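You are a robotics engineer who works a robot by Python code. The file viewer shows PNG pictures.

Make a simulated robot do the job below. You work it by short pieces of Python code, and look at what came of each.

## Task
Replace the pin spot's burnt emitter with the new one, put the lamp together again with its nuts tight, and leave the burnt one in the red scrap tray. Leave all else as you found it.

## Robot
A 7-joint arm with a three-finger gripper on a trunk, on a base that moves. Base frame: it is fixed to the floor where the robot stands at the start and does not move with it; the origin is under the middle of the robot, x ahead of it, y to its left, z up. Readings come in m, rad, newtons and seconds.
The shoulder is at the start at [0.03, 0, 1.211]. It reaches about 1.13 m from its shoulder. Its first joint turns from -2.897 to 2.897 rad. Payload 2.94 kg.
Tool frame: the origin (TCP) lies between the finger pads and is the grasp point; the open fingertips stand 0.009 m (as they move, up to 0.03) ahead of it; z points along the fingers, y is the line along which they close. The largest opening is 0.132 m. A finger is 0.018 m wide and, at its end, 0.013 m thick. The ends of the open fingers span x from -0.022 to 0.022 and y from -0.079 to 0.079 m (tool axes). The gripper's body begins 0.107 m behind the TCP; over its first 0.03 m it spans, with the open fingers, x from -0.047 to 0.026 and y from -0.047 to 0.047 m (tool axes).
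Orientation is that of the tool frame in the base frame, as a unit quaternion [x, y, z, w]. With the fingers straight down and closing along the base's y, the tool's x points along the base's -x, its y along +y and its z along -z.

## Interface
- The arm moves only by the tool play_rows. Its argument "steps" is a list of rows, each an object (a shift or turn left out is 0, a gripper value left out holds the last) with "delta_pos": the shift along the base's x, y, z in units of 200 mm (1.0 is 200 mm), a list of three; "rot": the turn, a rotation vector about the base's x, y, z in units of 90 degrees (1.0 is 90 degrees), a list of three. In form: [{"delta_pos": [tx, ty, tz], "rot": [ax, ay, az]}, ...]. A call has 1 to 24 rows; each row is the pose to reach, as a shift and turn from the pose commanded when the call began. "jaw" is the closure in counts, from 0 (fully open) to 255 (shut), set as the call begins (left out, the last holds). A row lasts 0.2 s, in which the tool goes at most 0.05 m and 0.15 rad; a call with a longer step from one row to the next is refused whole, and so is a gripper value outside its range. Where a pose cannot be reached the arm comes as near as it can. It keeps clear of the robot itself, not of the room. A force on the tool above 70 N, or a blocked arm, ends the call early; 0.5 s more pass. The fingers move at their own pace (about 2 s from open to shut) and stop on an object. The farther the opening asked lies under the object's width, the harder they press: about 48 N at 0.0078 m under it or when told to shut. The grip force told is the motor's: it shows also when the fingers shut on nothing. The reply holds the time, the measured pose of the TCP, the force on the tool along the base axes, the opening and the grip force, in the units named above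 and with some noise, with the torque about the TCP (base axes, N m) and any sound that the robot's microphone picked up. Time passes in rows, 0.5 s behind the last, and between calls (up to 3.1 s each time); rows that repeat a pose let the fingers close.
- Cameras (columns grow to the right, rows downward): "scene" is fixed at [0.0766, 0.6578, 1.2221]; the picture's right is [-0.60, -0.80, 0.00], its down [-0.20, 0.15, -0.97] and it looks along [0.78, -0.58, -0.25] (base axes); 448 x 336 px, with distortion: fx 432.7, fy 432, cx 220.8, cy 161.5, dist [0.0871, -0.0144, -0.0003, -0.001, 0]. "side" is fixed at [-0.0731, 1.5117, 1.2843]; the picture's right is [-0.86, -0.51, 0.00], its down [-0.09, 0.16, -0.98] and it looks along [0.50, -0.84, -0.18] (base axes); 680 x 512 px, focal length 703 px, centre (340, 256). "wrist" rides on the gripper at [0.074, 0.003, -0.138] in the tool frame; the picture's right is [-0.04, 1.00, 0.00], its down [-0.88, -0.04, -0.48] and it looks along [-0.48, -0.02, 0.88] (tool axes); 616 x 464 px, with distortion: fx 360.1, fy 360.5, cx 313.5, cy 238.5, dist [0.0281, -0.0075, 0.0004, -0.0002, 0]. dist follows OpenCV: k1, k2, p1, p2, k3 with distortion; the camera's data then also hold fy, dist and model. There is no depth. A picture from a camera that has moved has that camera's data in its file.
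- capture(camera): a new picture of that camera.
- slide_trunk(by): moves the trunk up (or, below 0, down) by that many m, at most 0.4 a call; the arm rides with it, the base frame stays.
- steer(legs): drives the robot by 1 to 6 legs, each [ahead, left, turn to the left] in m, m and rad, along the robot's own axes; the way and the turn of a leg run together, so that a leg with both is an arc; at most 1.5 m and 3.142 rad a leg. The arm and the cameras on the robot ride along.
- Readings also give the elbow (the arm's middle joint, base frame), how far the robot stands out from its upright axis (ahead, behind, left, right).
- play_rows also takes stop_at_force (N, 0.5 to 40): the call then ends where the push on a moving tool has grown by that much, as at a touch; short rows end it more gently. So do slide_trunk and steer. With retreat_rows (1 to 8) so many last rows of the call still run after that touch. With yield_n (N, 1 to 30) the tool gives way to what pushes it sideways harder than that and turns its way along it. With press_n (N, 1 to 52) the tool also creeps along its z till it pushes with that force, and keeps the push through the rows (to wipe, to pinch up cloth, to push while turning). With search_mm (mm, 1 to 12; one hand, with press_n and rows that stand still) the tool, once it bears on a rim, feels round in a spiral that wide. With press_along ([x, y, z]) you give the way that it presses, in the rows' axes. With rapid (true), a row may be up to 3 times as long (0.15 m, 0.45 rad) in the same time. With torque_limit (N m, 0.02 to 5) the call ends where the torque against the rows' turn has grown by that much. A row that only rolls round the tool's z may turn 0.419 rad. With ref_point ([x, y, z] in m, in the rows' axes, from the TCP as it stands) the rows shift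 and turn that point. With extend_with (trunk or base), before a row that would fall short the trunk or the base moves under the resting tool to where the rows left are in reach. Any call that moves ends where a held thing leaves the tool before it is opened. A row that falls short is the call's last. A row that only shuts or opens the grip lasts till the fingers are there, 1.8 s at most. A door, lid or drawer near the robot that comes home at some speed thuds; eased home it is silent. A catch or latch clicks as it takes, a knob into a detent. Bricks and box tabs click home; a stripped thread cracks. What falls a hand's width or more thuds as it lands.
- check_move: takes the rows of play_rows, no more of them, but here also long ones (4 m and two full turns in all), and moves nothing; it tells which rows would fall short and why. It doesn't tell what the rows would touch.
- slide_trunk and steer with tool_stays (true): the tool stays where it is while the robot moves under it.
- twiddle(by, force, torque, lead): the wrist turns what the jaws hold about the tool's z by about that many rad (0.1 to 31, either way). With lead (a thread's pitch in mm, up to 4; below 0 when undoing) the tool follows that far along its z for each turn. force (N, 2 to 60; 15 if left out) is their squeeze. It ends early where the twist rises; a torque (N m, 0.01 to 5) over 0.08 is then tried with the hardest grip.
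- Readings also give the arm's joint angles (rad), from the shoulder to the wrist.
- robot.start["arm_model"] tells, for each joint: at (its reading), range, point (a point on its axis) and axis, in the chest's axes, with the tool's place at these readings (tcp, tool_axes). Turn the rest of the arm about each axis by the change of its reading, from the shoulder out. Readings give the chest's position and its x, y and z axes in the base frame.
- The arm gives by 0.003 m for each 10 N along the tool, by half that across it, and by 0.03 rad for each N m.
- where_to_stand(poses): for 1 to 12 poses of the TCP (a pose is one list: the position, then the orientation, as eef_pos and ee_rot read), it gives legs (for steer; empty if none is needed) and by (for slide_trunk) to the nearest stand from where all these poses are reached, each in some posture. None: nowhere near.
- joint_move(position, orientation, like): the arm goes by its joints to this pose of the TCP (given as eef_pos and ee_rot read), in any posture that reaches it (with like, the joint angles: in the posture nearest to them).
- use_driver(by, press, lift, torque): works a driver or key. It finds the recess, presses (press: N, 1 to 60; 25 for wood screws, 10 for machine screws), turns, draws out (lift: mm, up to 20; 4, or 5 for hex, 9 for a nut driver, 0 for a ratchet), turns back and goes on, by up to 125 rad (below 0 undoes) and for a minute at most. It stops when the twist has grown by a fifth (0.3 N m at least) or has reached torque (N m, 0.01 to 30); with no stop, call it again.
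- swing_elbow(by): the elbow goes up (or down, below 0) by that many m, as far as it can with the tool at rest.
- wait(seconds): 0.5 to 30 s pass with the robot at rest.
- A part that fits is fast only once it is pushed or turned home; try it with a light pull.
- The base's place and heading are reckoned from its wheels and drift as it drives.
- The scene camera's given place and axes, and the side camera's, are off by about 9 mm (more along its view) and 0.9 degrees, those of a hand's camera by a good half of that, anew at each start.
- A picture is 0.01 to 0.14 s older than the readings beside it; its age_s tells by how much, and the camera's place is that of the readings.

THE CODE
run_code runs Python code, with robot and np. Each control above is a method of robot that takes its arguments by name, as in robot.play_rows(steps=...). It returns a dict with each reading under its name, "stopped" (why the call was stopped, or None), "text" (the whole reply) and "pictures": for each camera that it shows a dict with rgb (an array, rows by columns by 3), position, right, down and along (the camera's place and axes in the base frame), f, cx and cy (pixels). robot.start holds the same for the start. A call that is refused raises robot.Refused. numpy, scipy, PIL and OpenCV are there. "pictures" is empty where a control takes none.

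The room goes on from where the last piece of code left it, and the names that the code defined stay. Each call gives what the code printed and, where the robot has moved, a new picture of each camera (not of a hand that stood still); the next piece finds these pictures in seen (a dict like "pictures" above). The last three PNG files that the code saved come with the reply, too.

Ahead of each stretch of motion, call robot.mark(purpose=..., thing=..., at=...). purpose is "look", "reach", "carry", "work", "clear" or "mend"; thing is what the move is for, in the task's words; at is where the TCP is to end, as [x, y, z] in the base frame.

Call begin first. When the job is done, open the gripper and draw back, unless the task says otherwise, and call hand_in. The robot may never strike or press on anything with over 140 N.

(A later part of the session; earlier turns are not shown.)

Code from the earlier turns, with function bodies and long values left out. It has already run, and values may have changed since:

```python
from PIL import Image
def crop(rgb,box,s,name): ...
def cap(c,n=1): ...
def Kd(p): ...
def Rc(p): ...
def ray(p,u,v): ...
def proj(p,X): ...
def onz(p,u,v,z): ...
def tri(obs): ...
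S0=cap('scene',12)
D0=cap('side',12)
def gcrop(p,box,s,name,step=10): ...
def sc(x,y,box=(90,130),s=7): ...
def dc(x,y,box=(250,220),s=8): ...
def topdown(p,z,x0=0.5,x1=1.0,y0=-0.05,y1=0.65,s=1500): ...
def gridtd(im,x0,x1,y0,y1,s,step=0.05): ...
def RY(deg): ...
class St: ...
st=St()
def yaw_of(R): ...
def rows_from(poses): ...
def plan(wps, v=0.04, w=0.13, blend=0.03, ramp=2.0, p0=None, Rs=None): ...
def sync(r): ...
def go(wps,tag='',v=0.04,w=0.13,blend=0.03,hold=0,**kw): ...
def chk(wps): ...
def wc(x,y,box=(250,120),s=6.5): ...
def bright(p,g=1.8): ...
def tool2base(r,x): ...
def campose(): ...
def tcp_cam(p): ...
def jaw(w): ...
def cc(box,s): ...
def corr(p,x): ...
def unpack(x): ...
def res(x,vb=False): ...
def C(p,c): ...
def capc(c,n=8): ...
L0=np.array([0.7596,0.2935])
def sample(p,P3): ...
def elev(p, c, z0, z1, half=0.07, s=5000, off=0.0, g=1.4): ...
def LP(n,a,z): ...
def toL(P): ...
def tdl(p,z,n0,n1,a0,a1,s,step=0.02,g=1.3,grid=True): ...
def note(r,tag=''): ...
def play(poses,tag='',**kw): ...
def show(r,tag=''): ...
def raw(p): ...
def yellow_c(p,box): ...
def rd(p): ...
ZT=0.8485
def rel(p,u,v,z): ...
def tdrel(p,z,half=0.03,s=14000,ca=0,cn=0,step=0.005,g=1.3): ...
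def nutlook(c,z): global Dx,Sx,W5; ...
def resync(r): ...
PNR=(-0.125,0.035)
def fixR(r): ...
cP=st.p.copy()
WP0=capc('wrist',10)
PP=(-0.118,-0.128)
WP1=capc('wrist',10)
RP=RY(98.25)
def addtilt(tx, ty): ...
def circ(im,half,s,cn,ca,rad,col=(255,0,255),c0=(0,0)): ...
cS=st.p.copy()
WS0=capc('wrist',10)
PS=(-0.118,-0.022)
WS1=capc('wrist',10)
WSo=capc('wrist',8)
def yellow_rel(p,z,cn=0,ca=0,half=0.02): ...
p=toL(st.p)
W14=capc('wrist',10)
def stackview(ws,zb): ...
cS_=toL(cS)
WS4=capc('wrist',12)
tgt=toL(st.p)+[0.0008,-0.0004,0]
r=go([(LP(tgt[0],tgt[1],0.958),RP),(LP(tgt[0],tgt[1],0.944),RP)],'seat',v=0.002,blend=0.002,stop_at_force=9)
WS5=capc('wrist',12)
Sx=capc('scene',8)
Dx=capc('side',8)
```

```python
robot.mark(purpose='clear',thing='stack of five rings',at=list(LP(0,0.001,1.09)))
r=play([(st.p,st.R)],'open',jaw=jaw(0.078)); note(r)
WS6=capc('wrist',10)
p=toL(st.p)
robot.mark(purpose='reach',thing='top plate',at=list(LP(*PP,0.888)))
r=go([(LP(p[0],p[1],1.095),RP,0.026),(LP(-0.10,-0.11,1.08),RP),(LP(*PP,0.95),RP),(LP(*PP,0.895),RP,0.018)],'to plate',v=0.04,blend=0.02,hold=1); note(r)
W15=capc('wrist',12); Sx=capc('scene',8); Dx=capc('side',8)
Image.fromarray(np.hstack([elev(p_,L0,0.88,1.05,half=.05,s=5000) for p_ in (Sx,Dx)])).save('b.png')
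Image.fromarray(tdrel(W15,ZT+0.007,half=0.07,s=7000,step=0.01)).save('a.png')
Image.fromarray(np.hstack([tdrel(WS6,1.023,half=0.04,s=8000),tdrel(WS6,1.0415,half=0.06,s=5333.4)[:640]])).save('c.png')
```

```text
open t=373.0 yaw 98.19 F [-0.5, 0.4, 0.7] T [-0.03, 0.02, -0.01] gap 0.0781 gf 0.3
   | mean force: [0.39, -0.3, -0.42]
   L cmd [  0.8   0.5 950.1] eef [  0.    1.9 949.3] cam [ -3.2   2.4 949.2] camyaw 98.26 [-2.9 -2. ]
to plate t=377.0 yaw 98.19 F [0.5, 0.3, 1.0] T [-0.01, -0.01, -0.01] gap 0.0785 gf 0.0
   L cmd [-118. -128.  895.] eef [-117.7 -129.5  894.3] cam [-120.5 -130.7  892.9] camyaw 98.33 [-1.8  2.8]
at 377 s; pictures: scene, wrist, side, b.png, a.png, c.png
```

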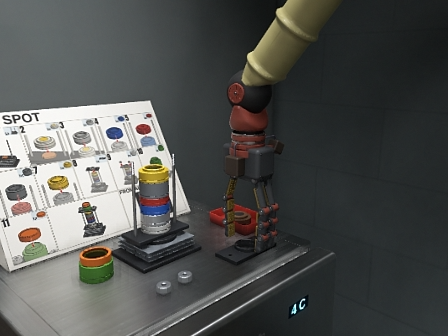

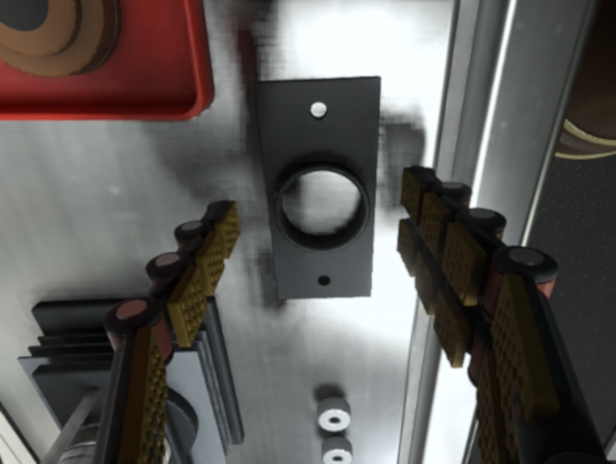

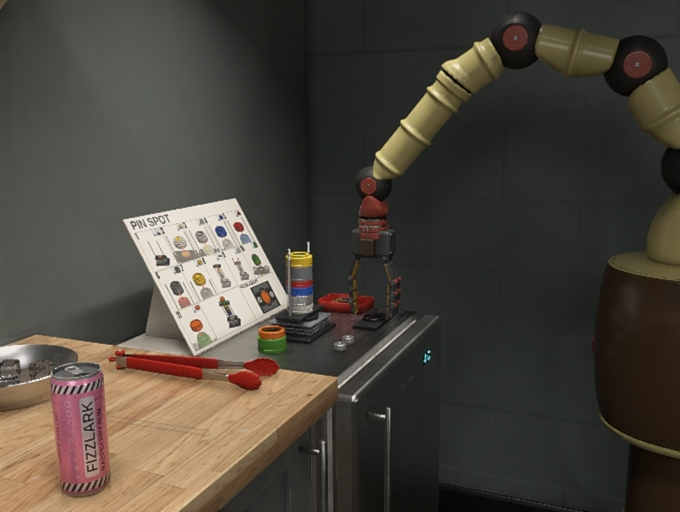

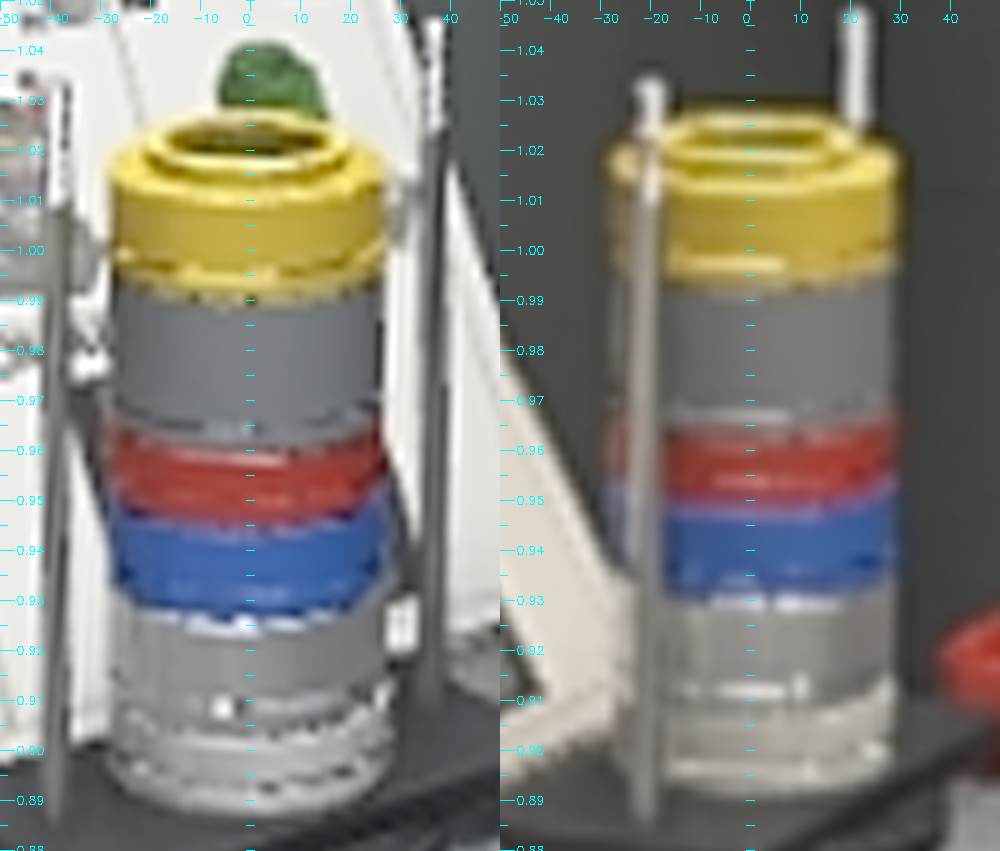

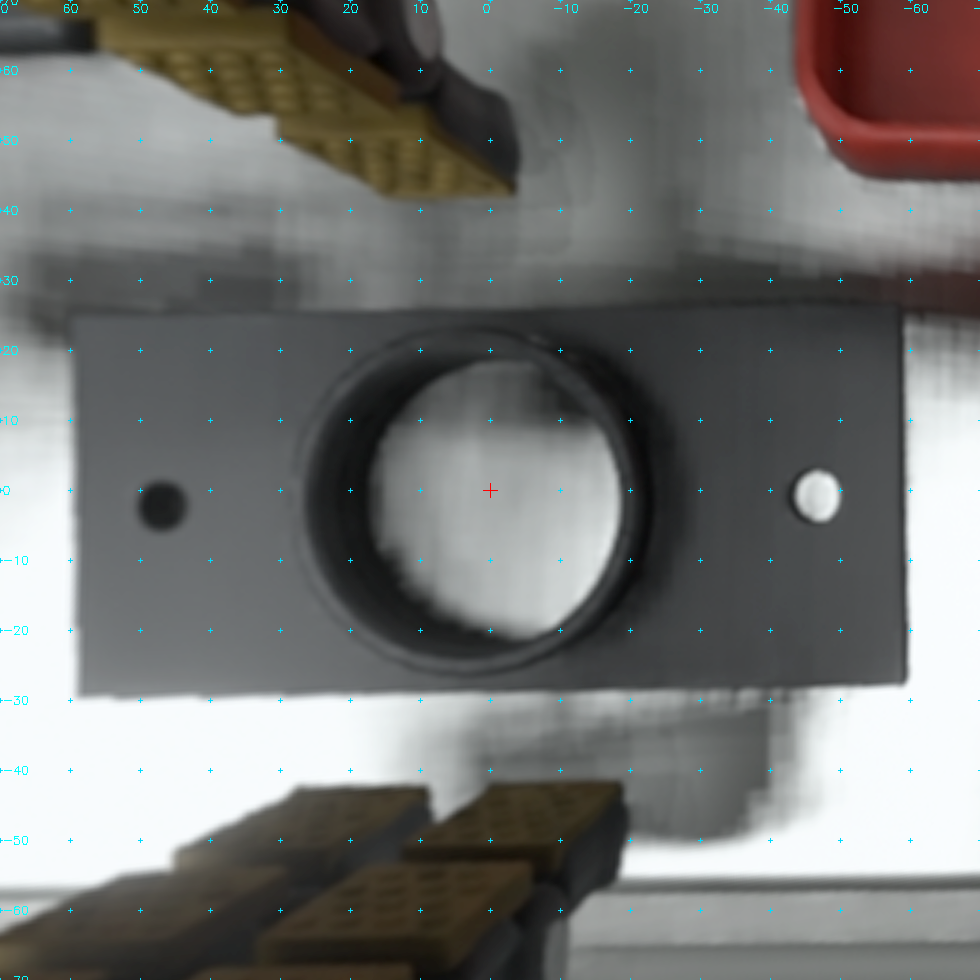

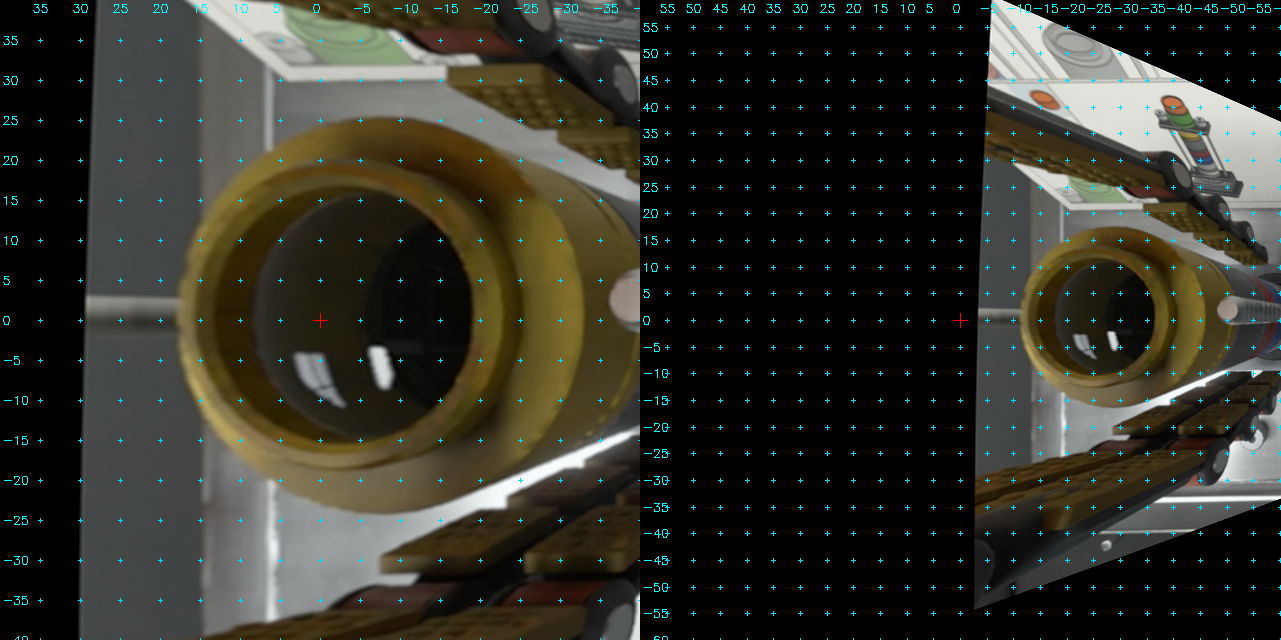

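```python
tgt=toL(st.p)+[-0.0014,0.0001,0]; tgt[2]=0.8803
r=go([(LP(*tgt),RP)],'down',v=0.005); note(r)
r=play([(st.p,st.R)],'grip',jaw=jaw(0.0505)); note(r)
WP3=capc('wrist',10)
assert 0.053<r['finger_gap']<0.058
cP_=toL(cP)
robot.mark(purpose='carry',thing='top plate',at=list(cP))
r=go([(LP(tgt[0],tgt[1],0.92),RP,0.015),(LP(-0.11,-0.12,1.085),RP),(LP(cP_[0],cP_[1],1.102),RP,0.028),(LP(cP_[0],cP_[1],1.0805),RP,0.008)],'carry',v=0.035,blend=0.025,hold=2); note(r)
WP4=capc('wrist',12); Sx=capc('scene',8); Dx=capc('side',8)
Image.fromarray(np.hstack([elev(Sx,L0,0.98,1.09,half=.07,s=5500),elev(Dx,L0,0.98,1.09,half=.07,s=5500)])).save('b.png')
Image.fromarray(np.hstack([bright(w,1.6)[30:340,225:405] for w in (WP0,WP1,WP4)])).resize((540*3,930),Image.BICUBIC).save('a.png')
```

```text
down t=378.7 yaw 98.19 F [-0.1, -0.1, 0.2] T [-0.03, 0.0, -0.01] gap 0.0781 gf 0.0
   L cmd [-119.4 -127.9  880.3] eef [-120.2 -128.8  882.1] cam [-122.8 -130.5  879.8] camyaw 98.23 [-0.7  1.7]
grip t=380.4 yaw 98.19 F [0.5, -0.1, -1.0] T [0.04, -0.05, -0.01] gap 0.0559 gf 27.7
   | mean force: [-0.03, 0.22, 0.19]
   L cmd [-119.4 -127.9  880.3] eef [-120.  -128.6  882.3] cam [-122.8 -126.9  878.8] camyaw 98.21 [-2.7  1.7]
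carry t=384.4 yaw 98.19 F [0.1, -0.5, -1.1] T [0.03, -0.01, -0.01] gap 0.0559 gf 27.3
   | mean force: [-0.28, -0.06, -1.44]
   L cmd [  -0.1    1.7 1080.5] eef [   0.4    1.9 1081.4] cam [  -1.8    2.5 1080.4] camyaw 98.23 [-3.1  0.7]
at 384 s; pictures: scene, wrist, side, b.png, a.png
```

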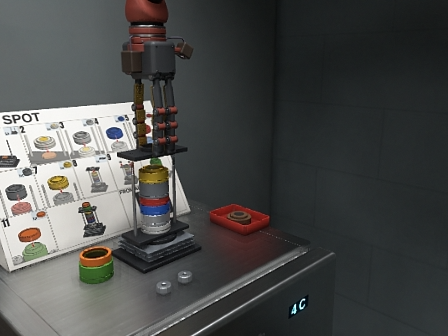

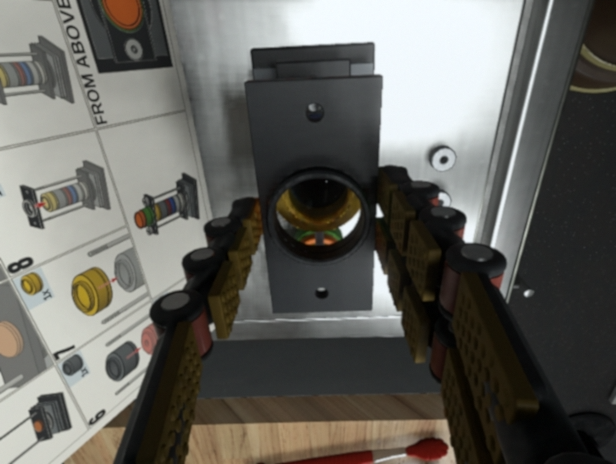

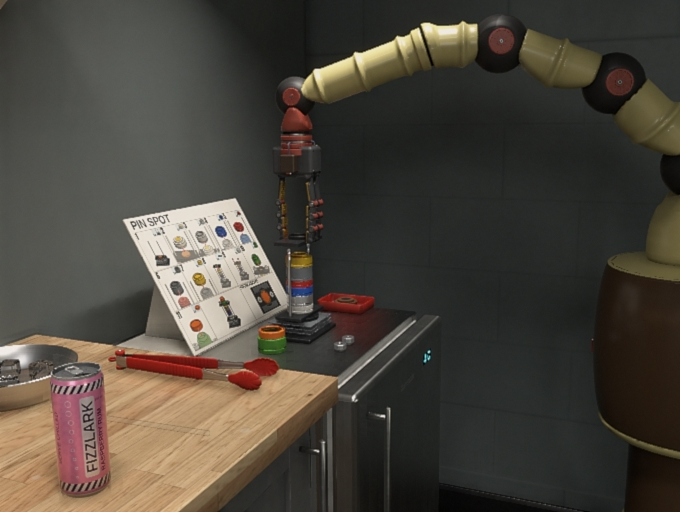

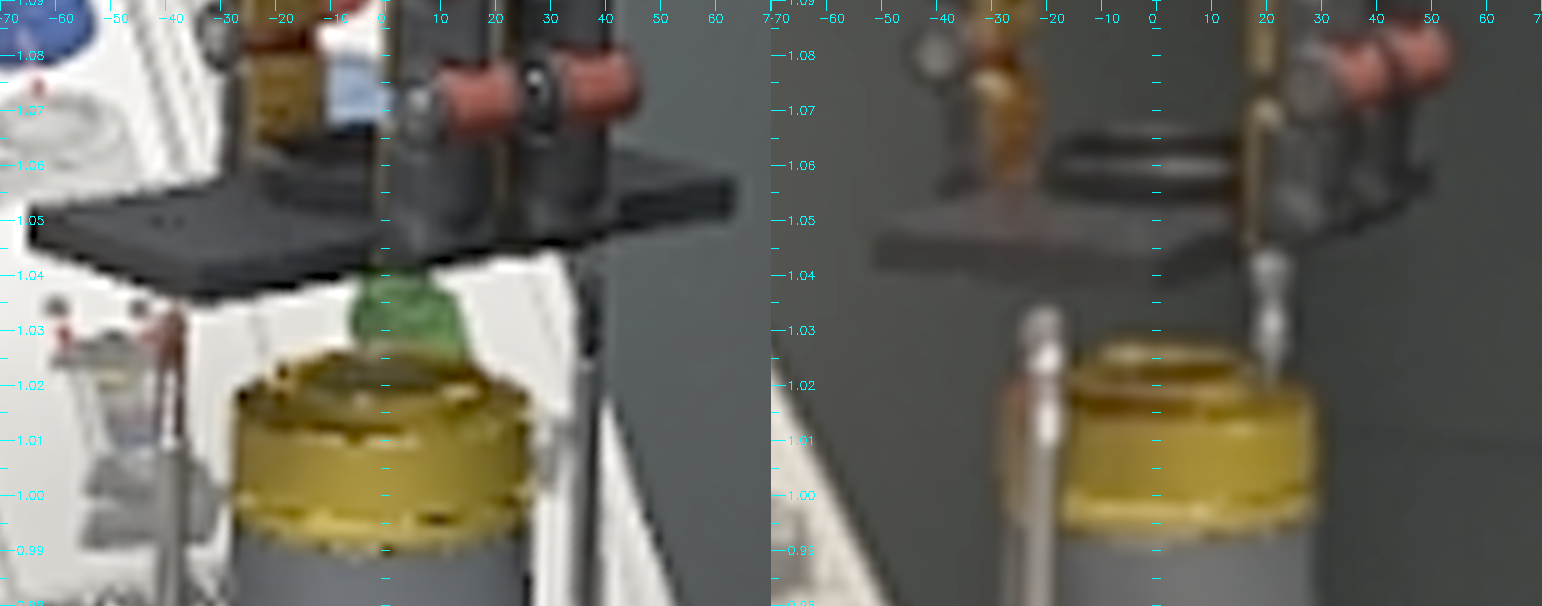

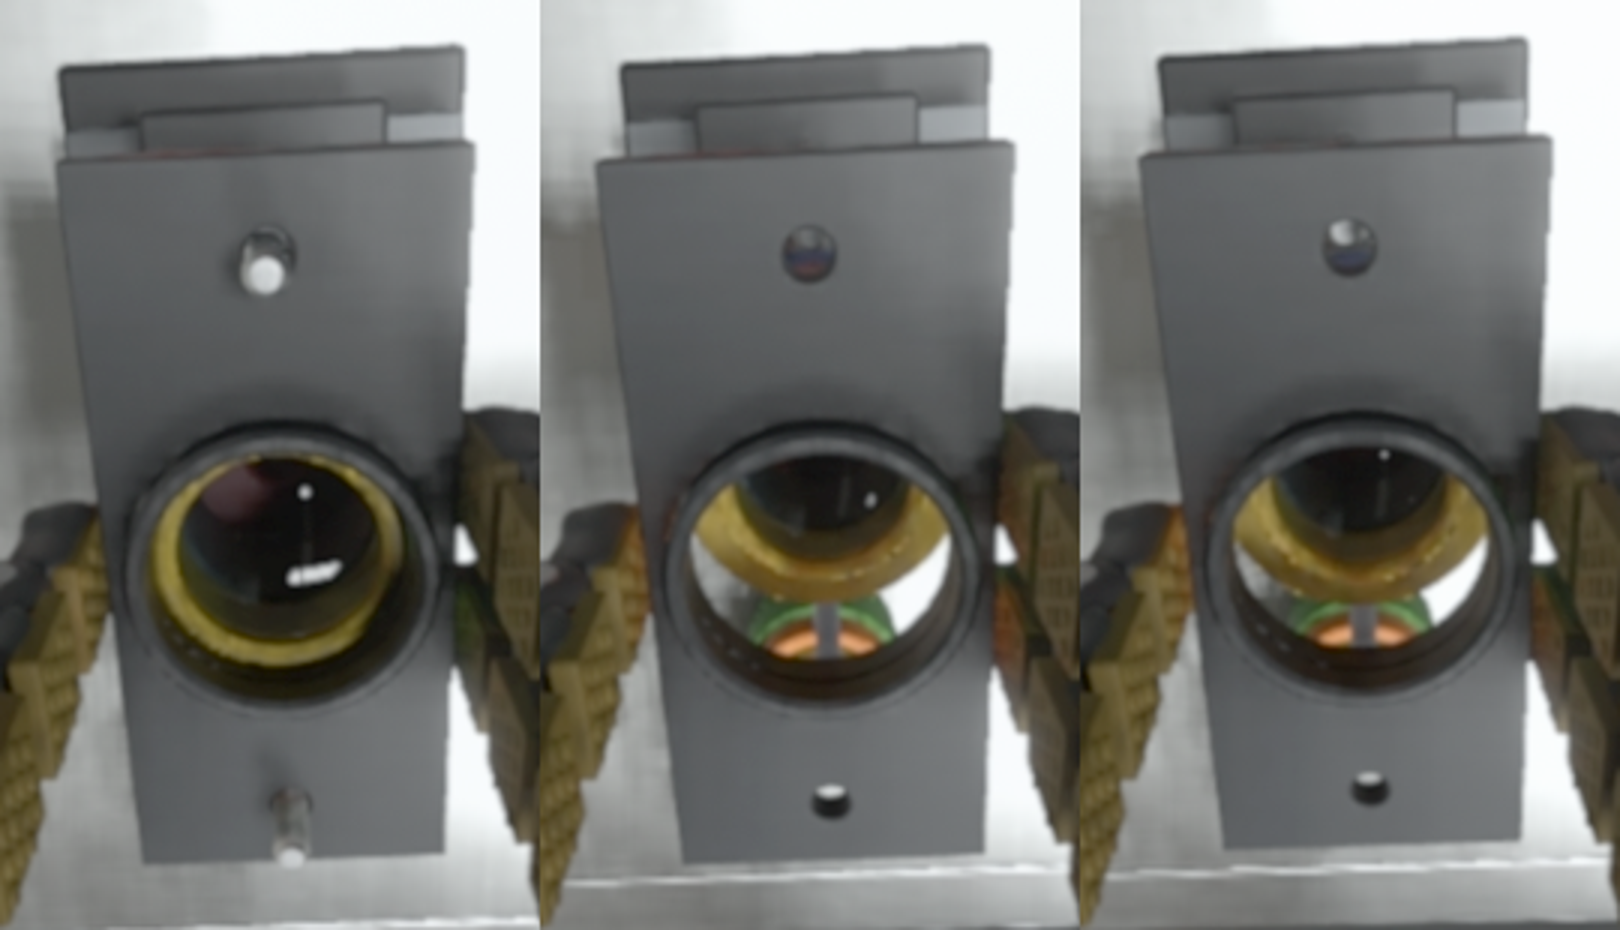

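```python
tgt=toL(st.p)+[0.0012,0,0]
r=go([(LP(tgt[0],tgt[1],1.077),RP),(LP(tgt[0],tgt[1],1.045),RP)],'seat',v=0.0025,blend=0.002,stop_at_force=5); note(r)
WP5=capc('wrist',12); Sx=capc('scene',8); Dx=capc('side',8)
Image.fromarray(np.hstack([elev(Sx,L0,0.98,1.09,half=.07,s=5500),elev(Dx,L0,0.98,1.09,half=.07,s=5500)])).save('b.png')
Image.fromarray(np.hstack([bright(w,1.6)[30:340,225:405] for w in (WP0,WP5)])).resize((360*3,930),Image.BICUBIC).save('a.png')
```

```text
seat t=388.0 yaw 98.51 F [-1.4, 1.5, 1.1] T [0.01, 0.02, 0.09] gap 0.0559 gf 27.9
   | stopped in row 15: the force on the tool changed by as much as was asked; the commanded pose now lies on the row's line, as far along as the tool got
   L cmd [   1.1    1.7 1050.2] eef [   2.5    0.9 1050.7] cam [  -1.7    2.  1049.6] camyaw 98.46 [-1.3  0.1]
at 388 s; pictures: scene, wrist, side, b.png, a.png
```

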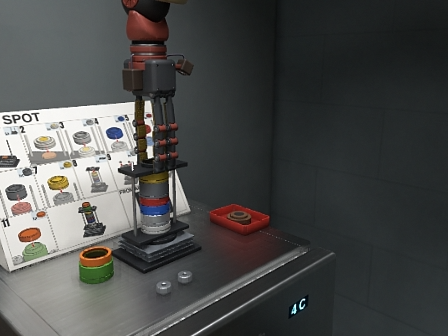

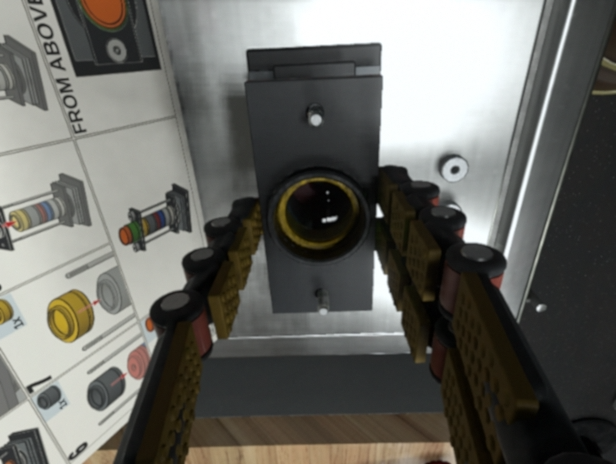

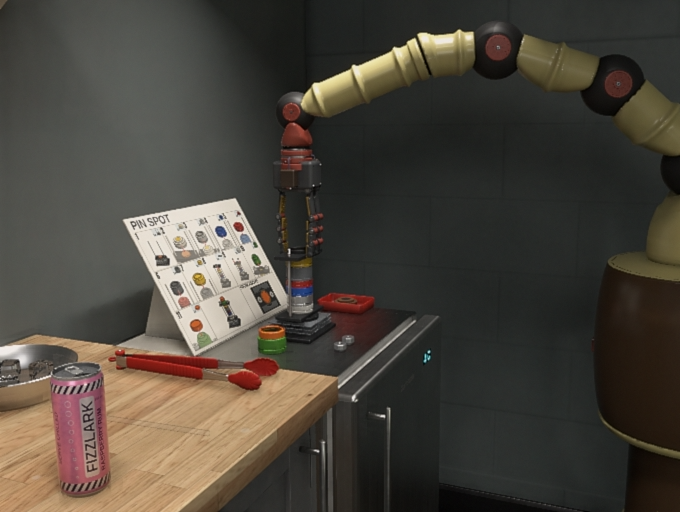

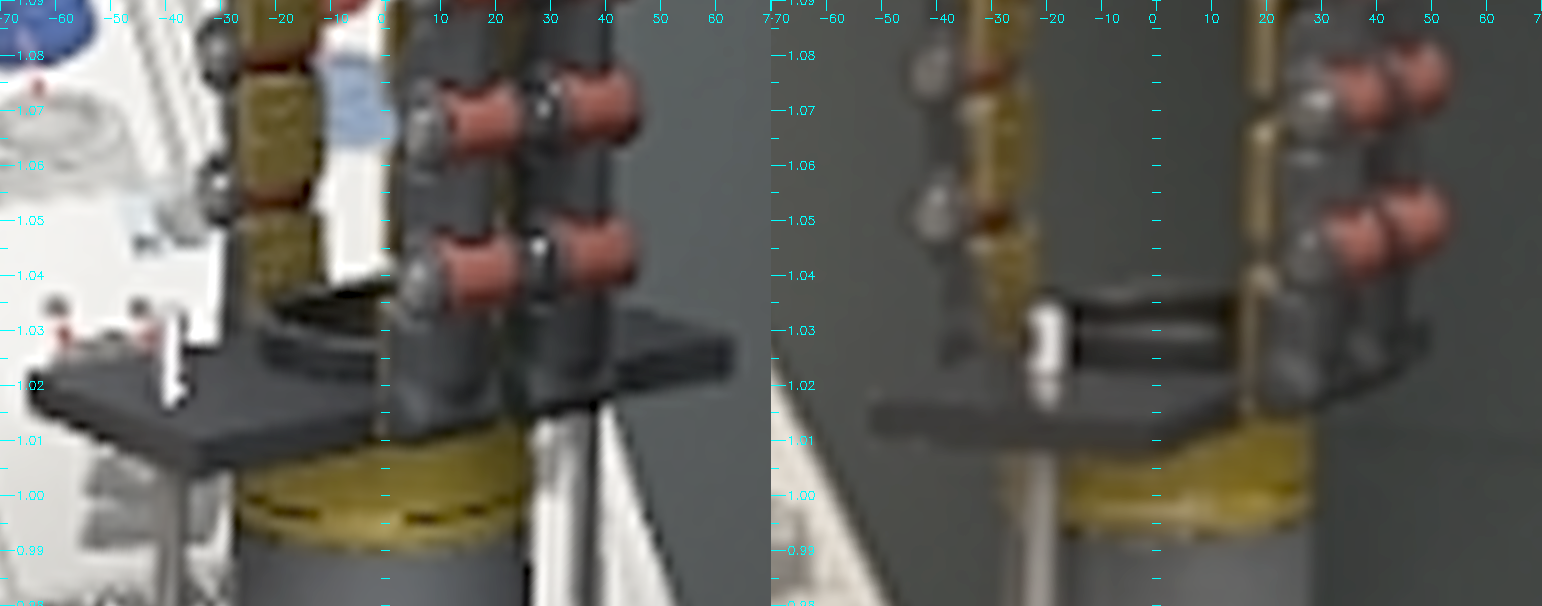

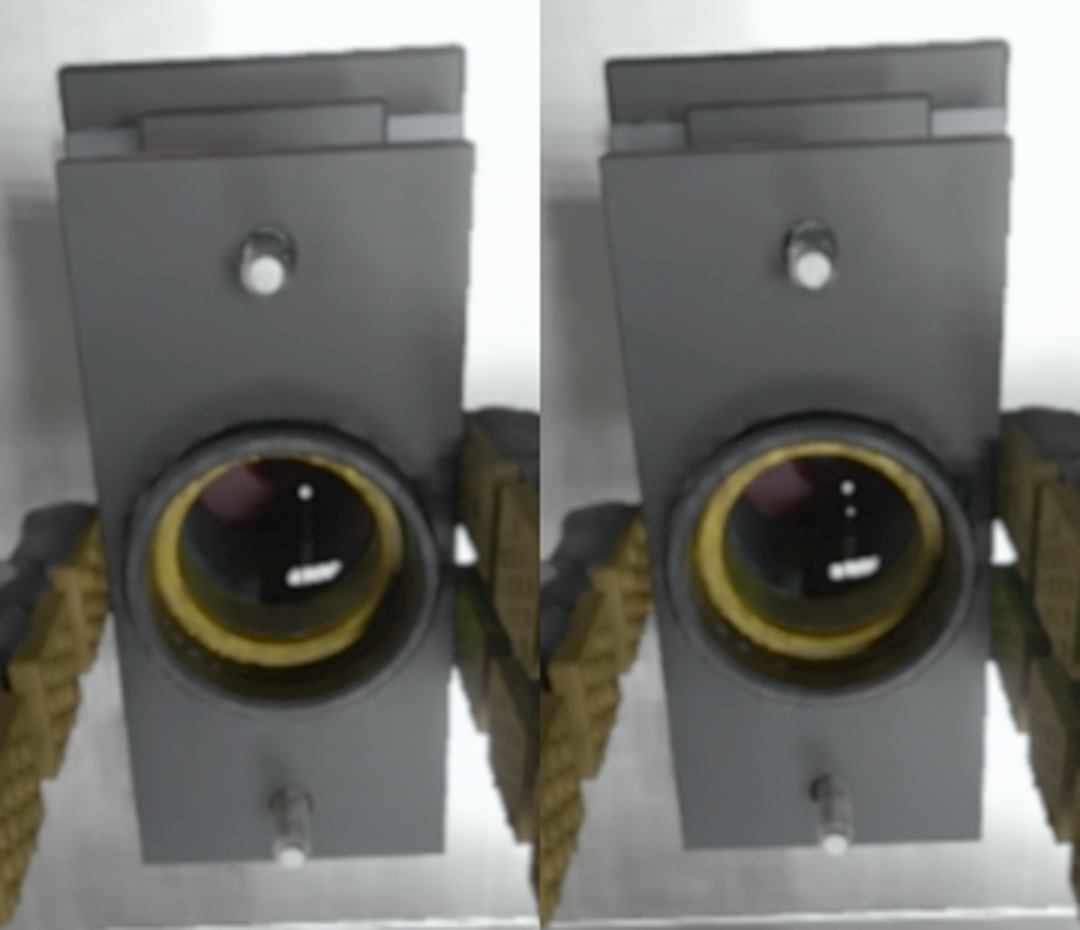

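```python
robot.mark(purpose='clear',thing='top plate',at=list(LP(0,0.001,1.09)))
r=play([(st.p,st.R)],'open',jaw=jaw(0.070)); note(r)
WP6=capc('wrist',12)
p=toL(st.p)
robot.mark(purpose='reach',thing='right nut',at=list(LP(*PNR,0.905)))
r=go([(LP(p[0],p[1],1.085),RP,0.02),(LP(-0.055,0.016,1.088),RP)],'rise',v=0.035,blend=0.015) if False else None
r=go([(LP(p[0],p[1],1.095),RP,0.02),(LP(-0.115,0.03,1.08),RP),(LP(*PNR,0.96),RP),(LP(*PNR,0.910),RP,0.018)],'to nut',v=0.04,blend=0.02,hold=1); note(r)
W16=capc('wrist',12)
ZNT=ZT+0.0153
Image.fromarray(tdrel(W16,ZNT)).save('a.png')
Image.fromarray(tdrel(WP6,1.0415,half=0.06,s=8000,step=0.01)).save('b.png')
```

```text
open t=388.9 yaw 98.28 F [-0.3, -1.1, -0.1] T [-0.04, 0.03, -0.02] gap 0.0691 gf 0.3
   | mean force: [-0.7, 0.46, 0.01]
   L cmd [   1.1    1.7 1050.2] eef [   2.2    0.9 1049.9] cam [  -1.7    0.5 1048.5] camyaw 98.38 [-4.4 -1.1]
to nut t=391.7 yaw 98.28 F [-0.2, 0.4, -0.4] T [0.0, 0.0, -0.02] gap 0.0691 gf 0.0
   L cmd [-125.   35.  910.] eef [-124.1   35.4  911.7] cam [-127.6   35.   909.5] camyaw 98.29 [-5.2 -0.3]
at 392 s; pictures: scene, wrist, side, a.png, b.png
```

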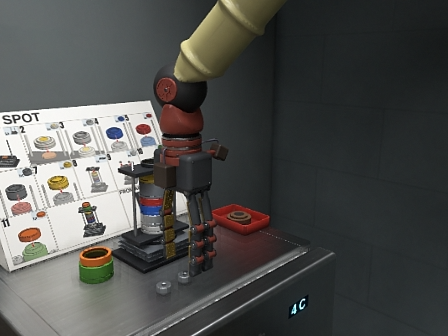

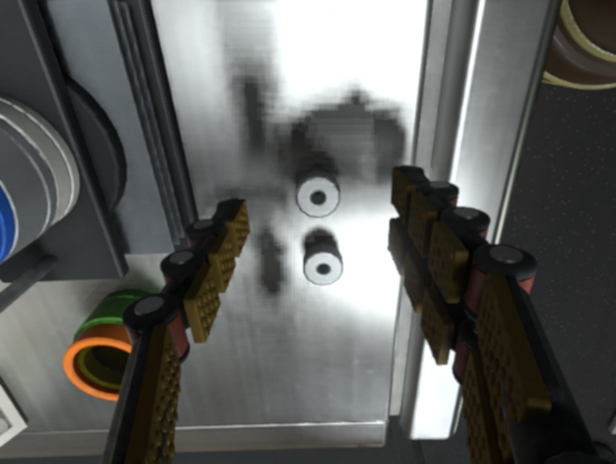

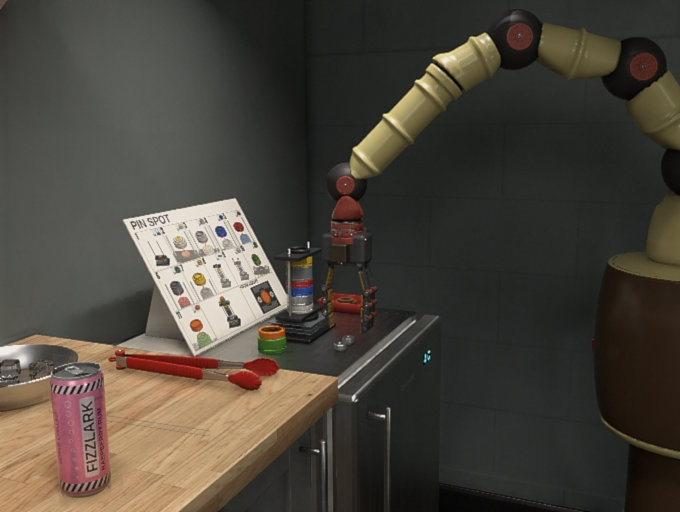

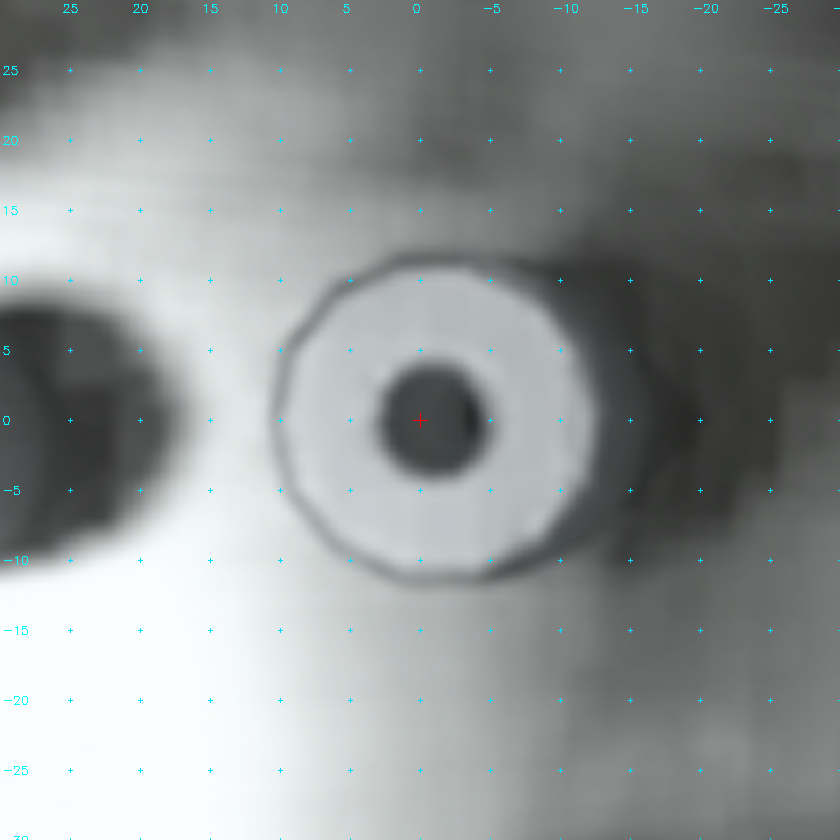

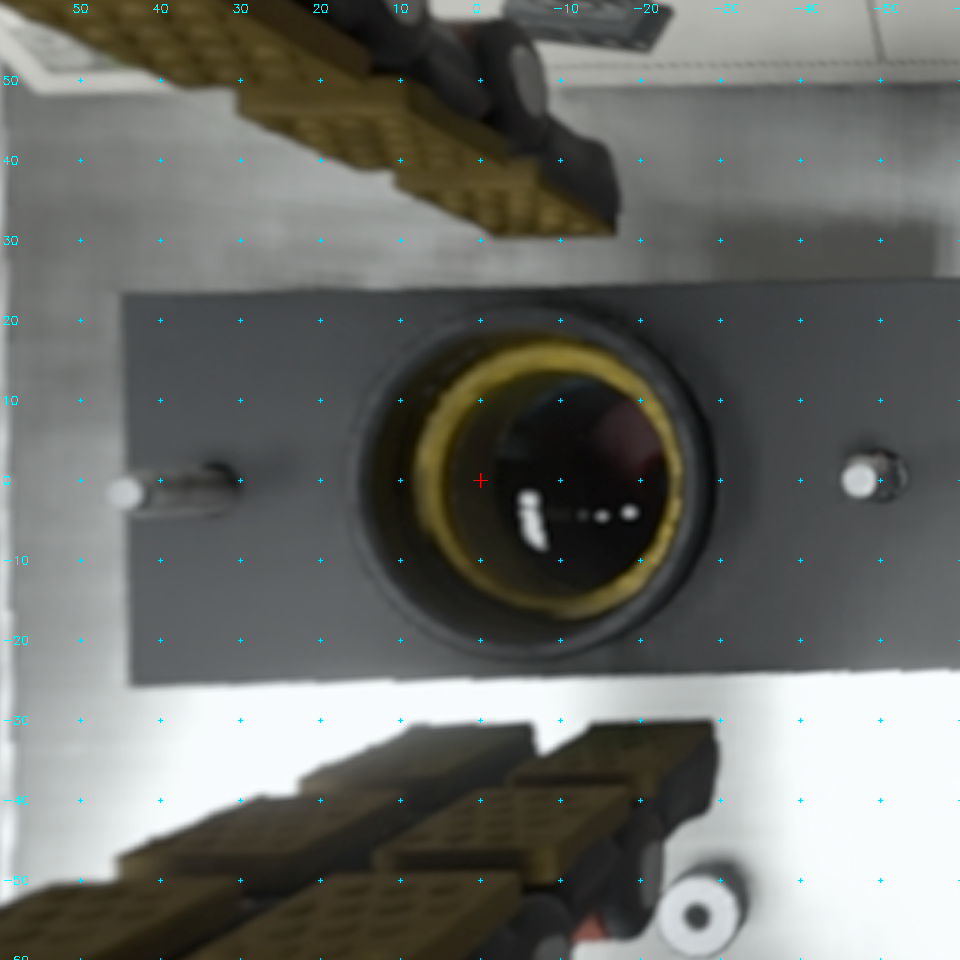

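```python
tgt=toL(st.p)+[0,-0.0009,0]; tgt[2]=0.8875
r=go([(LP(*tgt),RP)],'down',v=0.006,jaw=jaw(0.036)); note(r)
r=play([(st.p,st.R)],'grip',jaw=jaw(0.018)); note(r)
WN1=capc('wrist',10)
assert 0.021<r['finger_gap']<0.025
cR=np.array([0.0012,-0.0452]); cL=np.array([-0.0006,0.0488])
addtilt(-3,0)
robot.mark(purpose='carry',thing='right nut',at=list(LP(*cR,1.07)))
r=go([(LP(tgt[0],tgt[1],0.93),RP,0.018),(LP(-0.11,0.02,1.09),RP),(LP(*cR,1.108),RP,0.028),(LP(*cR,1.087),RP,0.008)],'carry',v=0.038,blend=0.025,hold=2); note(r)
WN2=capc('wrist',12); Sx=capc('scene',10); Dx=capc('side',10)
NR=LP(-0.0015,-0.046,0)
Image.fromarray(np.hstack([elev(Sx,NR,1.01,1.08,half=.035,s=10000),elev(Dx,NR,1.01,1.08,half=.035,s=10000)])).save('b.png')
Image.fromarray(np.hstack([tdrel(WN1,ZNT,half=0.02,s=14000),tdrel(WN2,tcp_cam(raw(WN2))[0][2]-(tcp_cam(raw(WN1))[0][2]-ZNT),half=0.02,s=14000)])).save('a.png')
Image.fromarray(tdrel(WN2,1.025,half=0.07,s=7000,step=0.01,ca=0.047)).save('c.png')
```

```text
down t=393.3 yaw 98.35 F [-0.1, 0.2, -0.8] T [-0.02, 0.0, -0.04] gap 0.0365 gf 0.1
   L cmd [-125.    34.1  887.5] eef [-124.    33.5  887.8] cam [-127.6   34.   886.5] camyaw 98.40 [-2.4  5.4]
grip t=394.7 yaw 98.35 F [0.6, 0.4, -0.7] T [0.04, 0.02, 0.0] gap 0.0232 gf 27.5
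   | mean force: [0.0, -0.27, 0.57]
   L cmd [-125.    34.1  887.5] eef [-124.    33.7  887.4] cam [-127.9   33.7  886.8] camyaw 98.40 [-2.2  4.2]
carry t=398.2 yaw 98.44 F [-0.2, 0.1, -1.2] T [-0.01, 0.02, -0.01] gap 0.0232 gf 27.0
   | mean force: [-0.05, -0.39, 0.01]
   L cmd [   1.2  -45.2 1087. ] eef [   1.4  -46.9 1089.7] cam [  -1.5  -46.1 1087.9] camyaw 98.40 [ 0.9 -0.5]
at 398 s; pictures: scene, wrist, side, b.png, a.png, c.png
```

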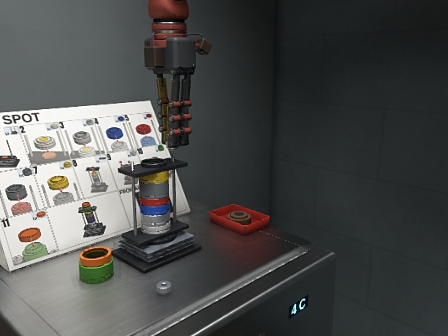

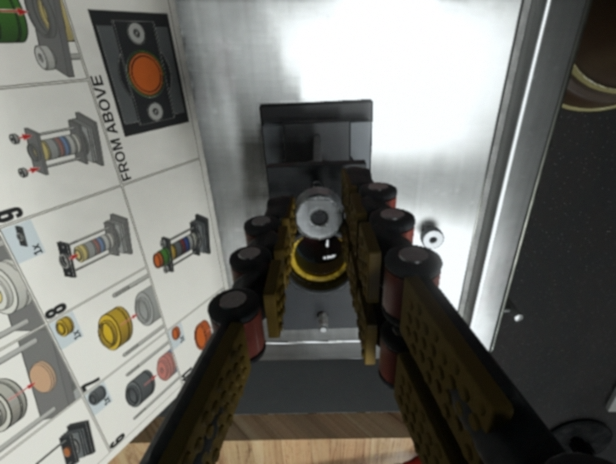

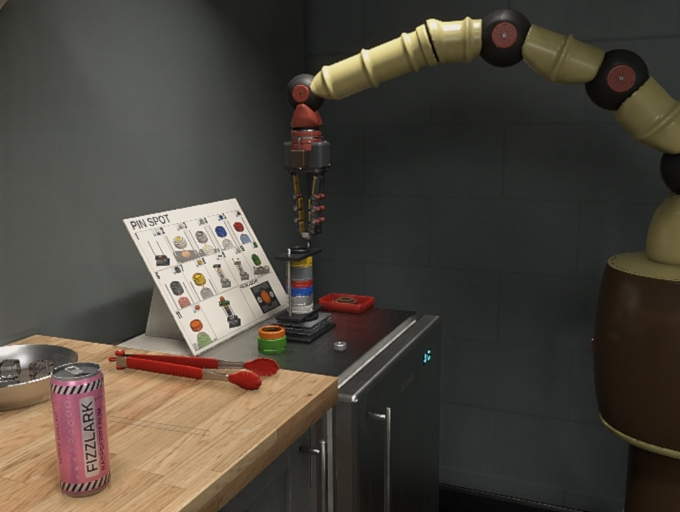

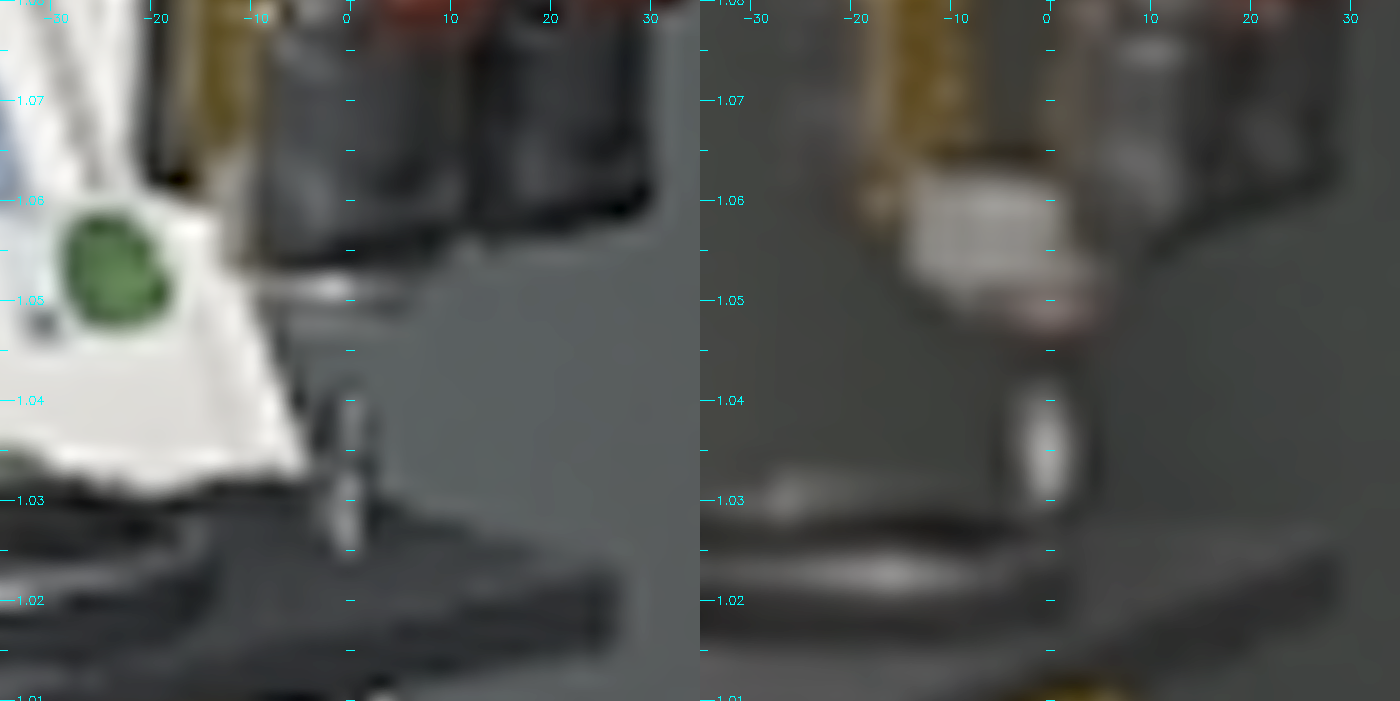

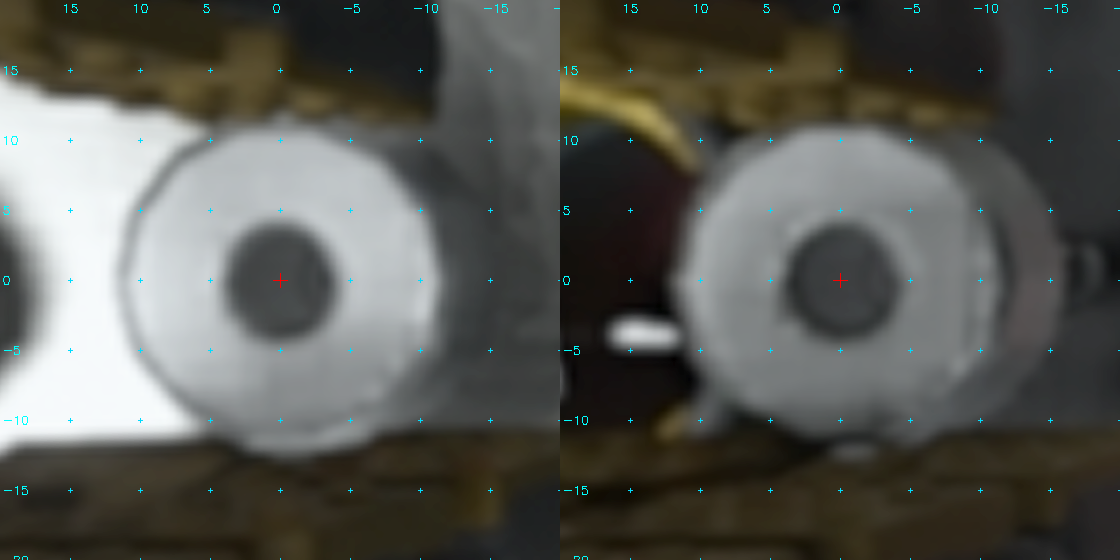

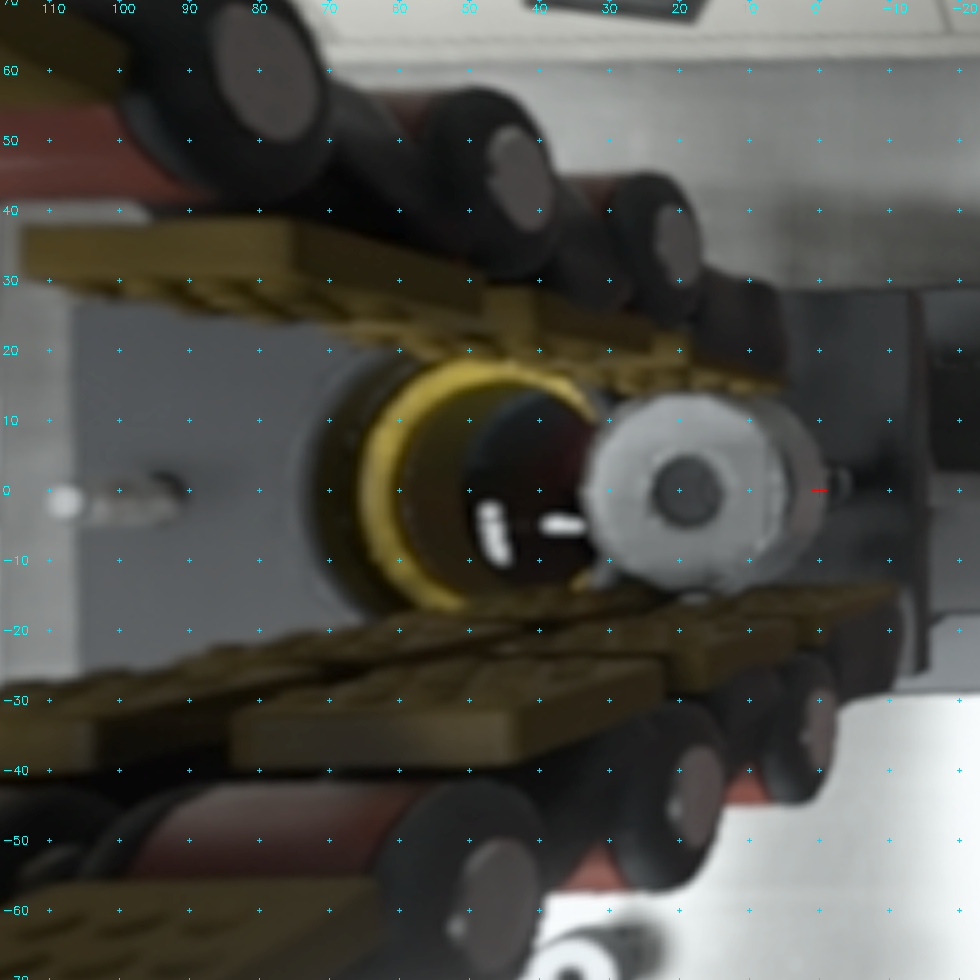

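```python
tgt=toL(st.p)+[-0.0001,-0.0005,0]
r=go([(LP(tgt[0],tgt[1],1.084),RP),(LP(tgt[0],tgt[1],1.064),RP)],'onto rod',v=0.002,blend=0.002,stop_at_force=3); note(r)
WN3=capc('wrist',12); Sx=capc('scene',10); Dx=capc('side',10)
Image.fromarray(np.hstack([elev(Sx,NR,1.01,1.08,half=.035,s=10000),elev(Dx,NR,1.01,1.08,half=.035,s=10000)])).save('b.png')
Image.fromarray(tdrel(WN3,tcp_cam(raw(WN3))[0][2]-0.023,half=0.02,s=14000)).save('a.png')
```

```text
onto rod t=401.3 yaw 98.44 F [1.4, -0.4, 0.0] T [-0.03, 0.01, 0.0] gap 0.0232 gf 26.7
   | stopped in row 13: the force on the tool changed by as much as was asked; the commanded pose now lies on the row's line, as far along as the tool got
   L cmd [   1.1  -45.7 1068.8] eef [   1.6  -46.9 1069.9] cam [  -1.2  -47.7 1067.7] camyaw 98.45 [ 1. -4.]
at 401 s; pictures: scene, wrist, side, b.png, a.png
```

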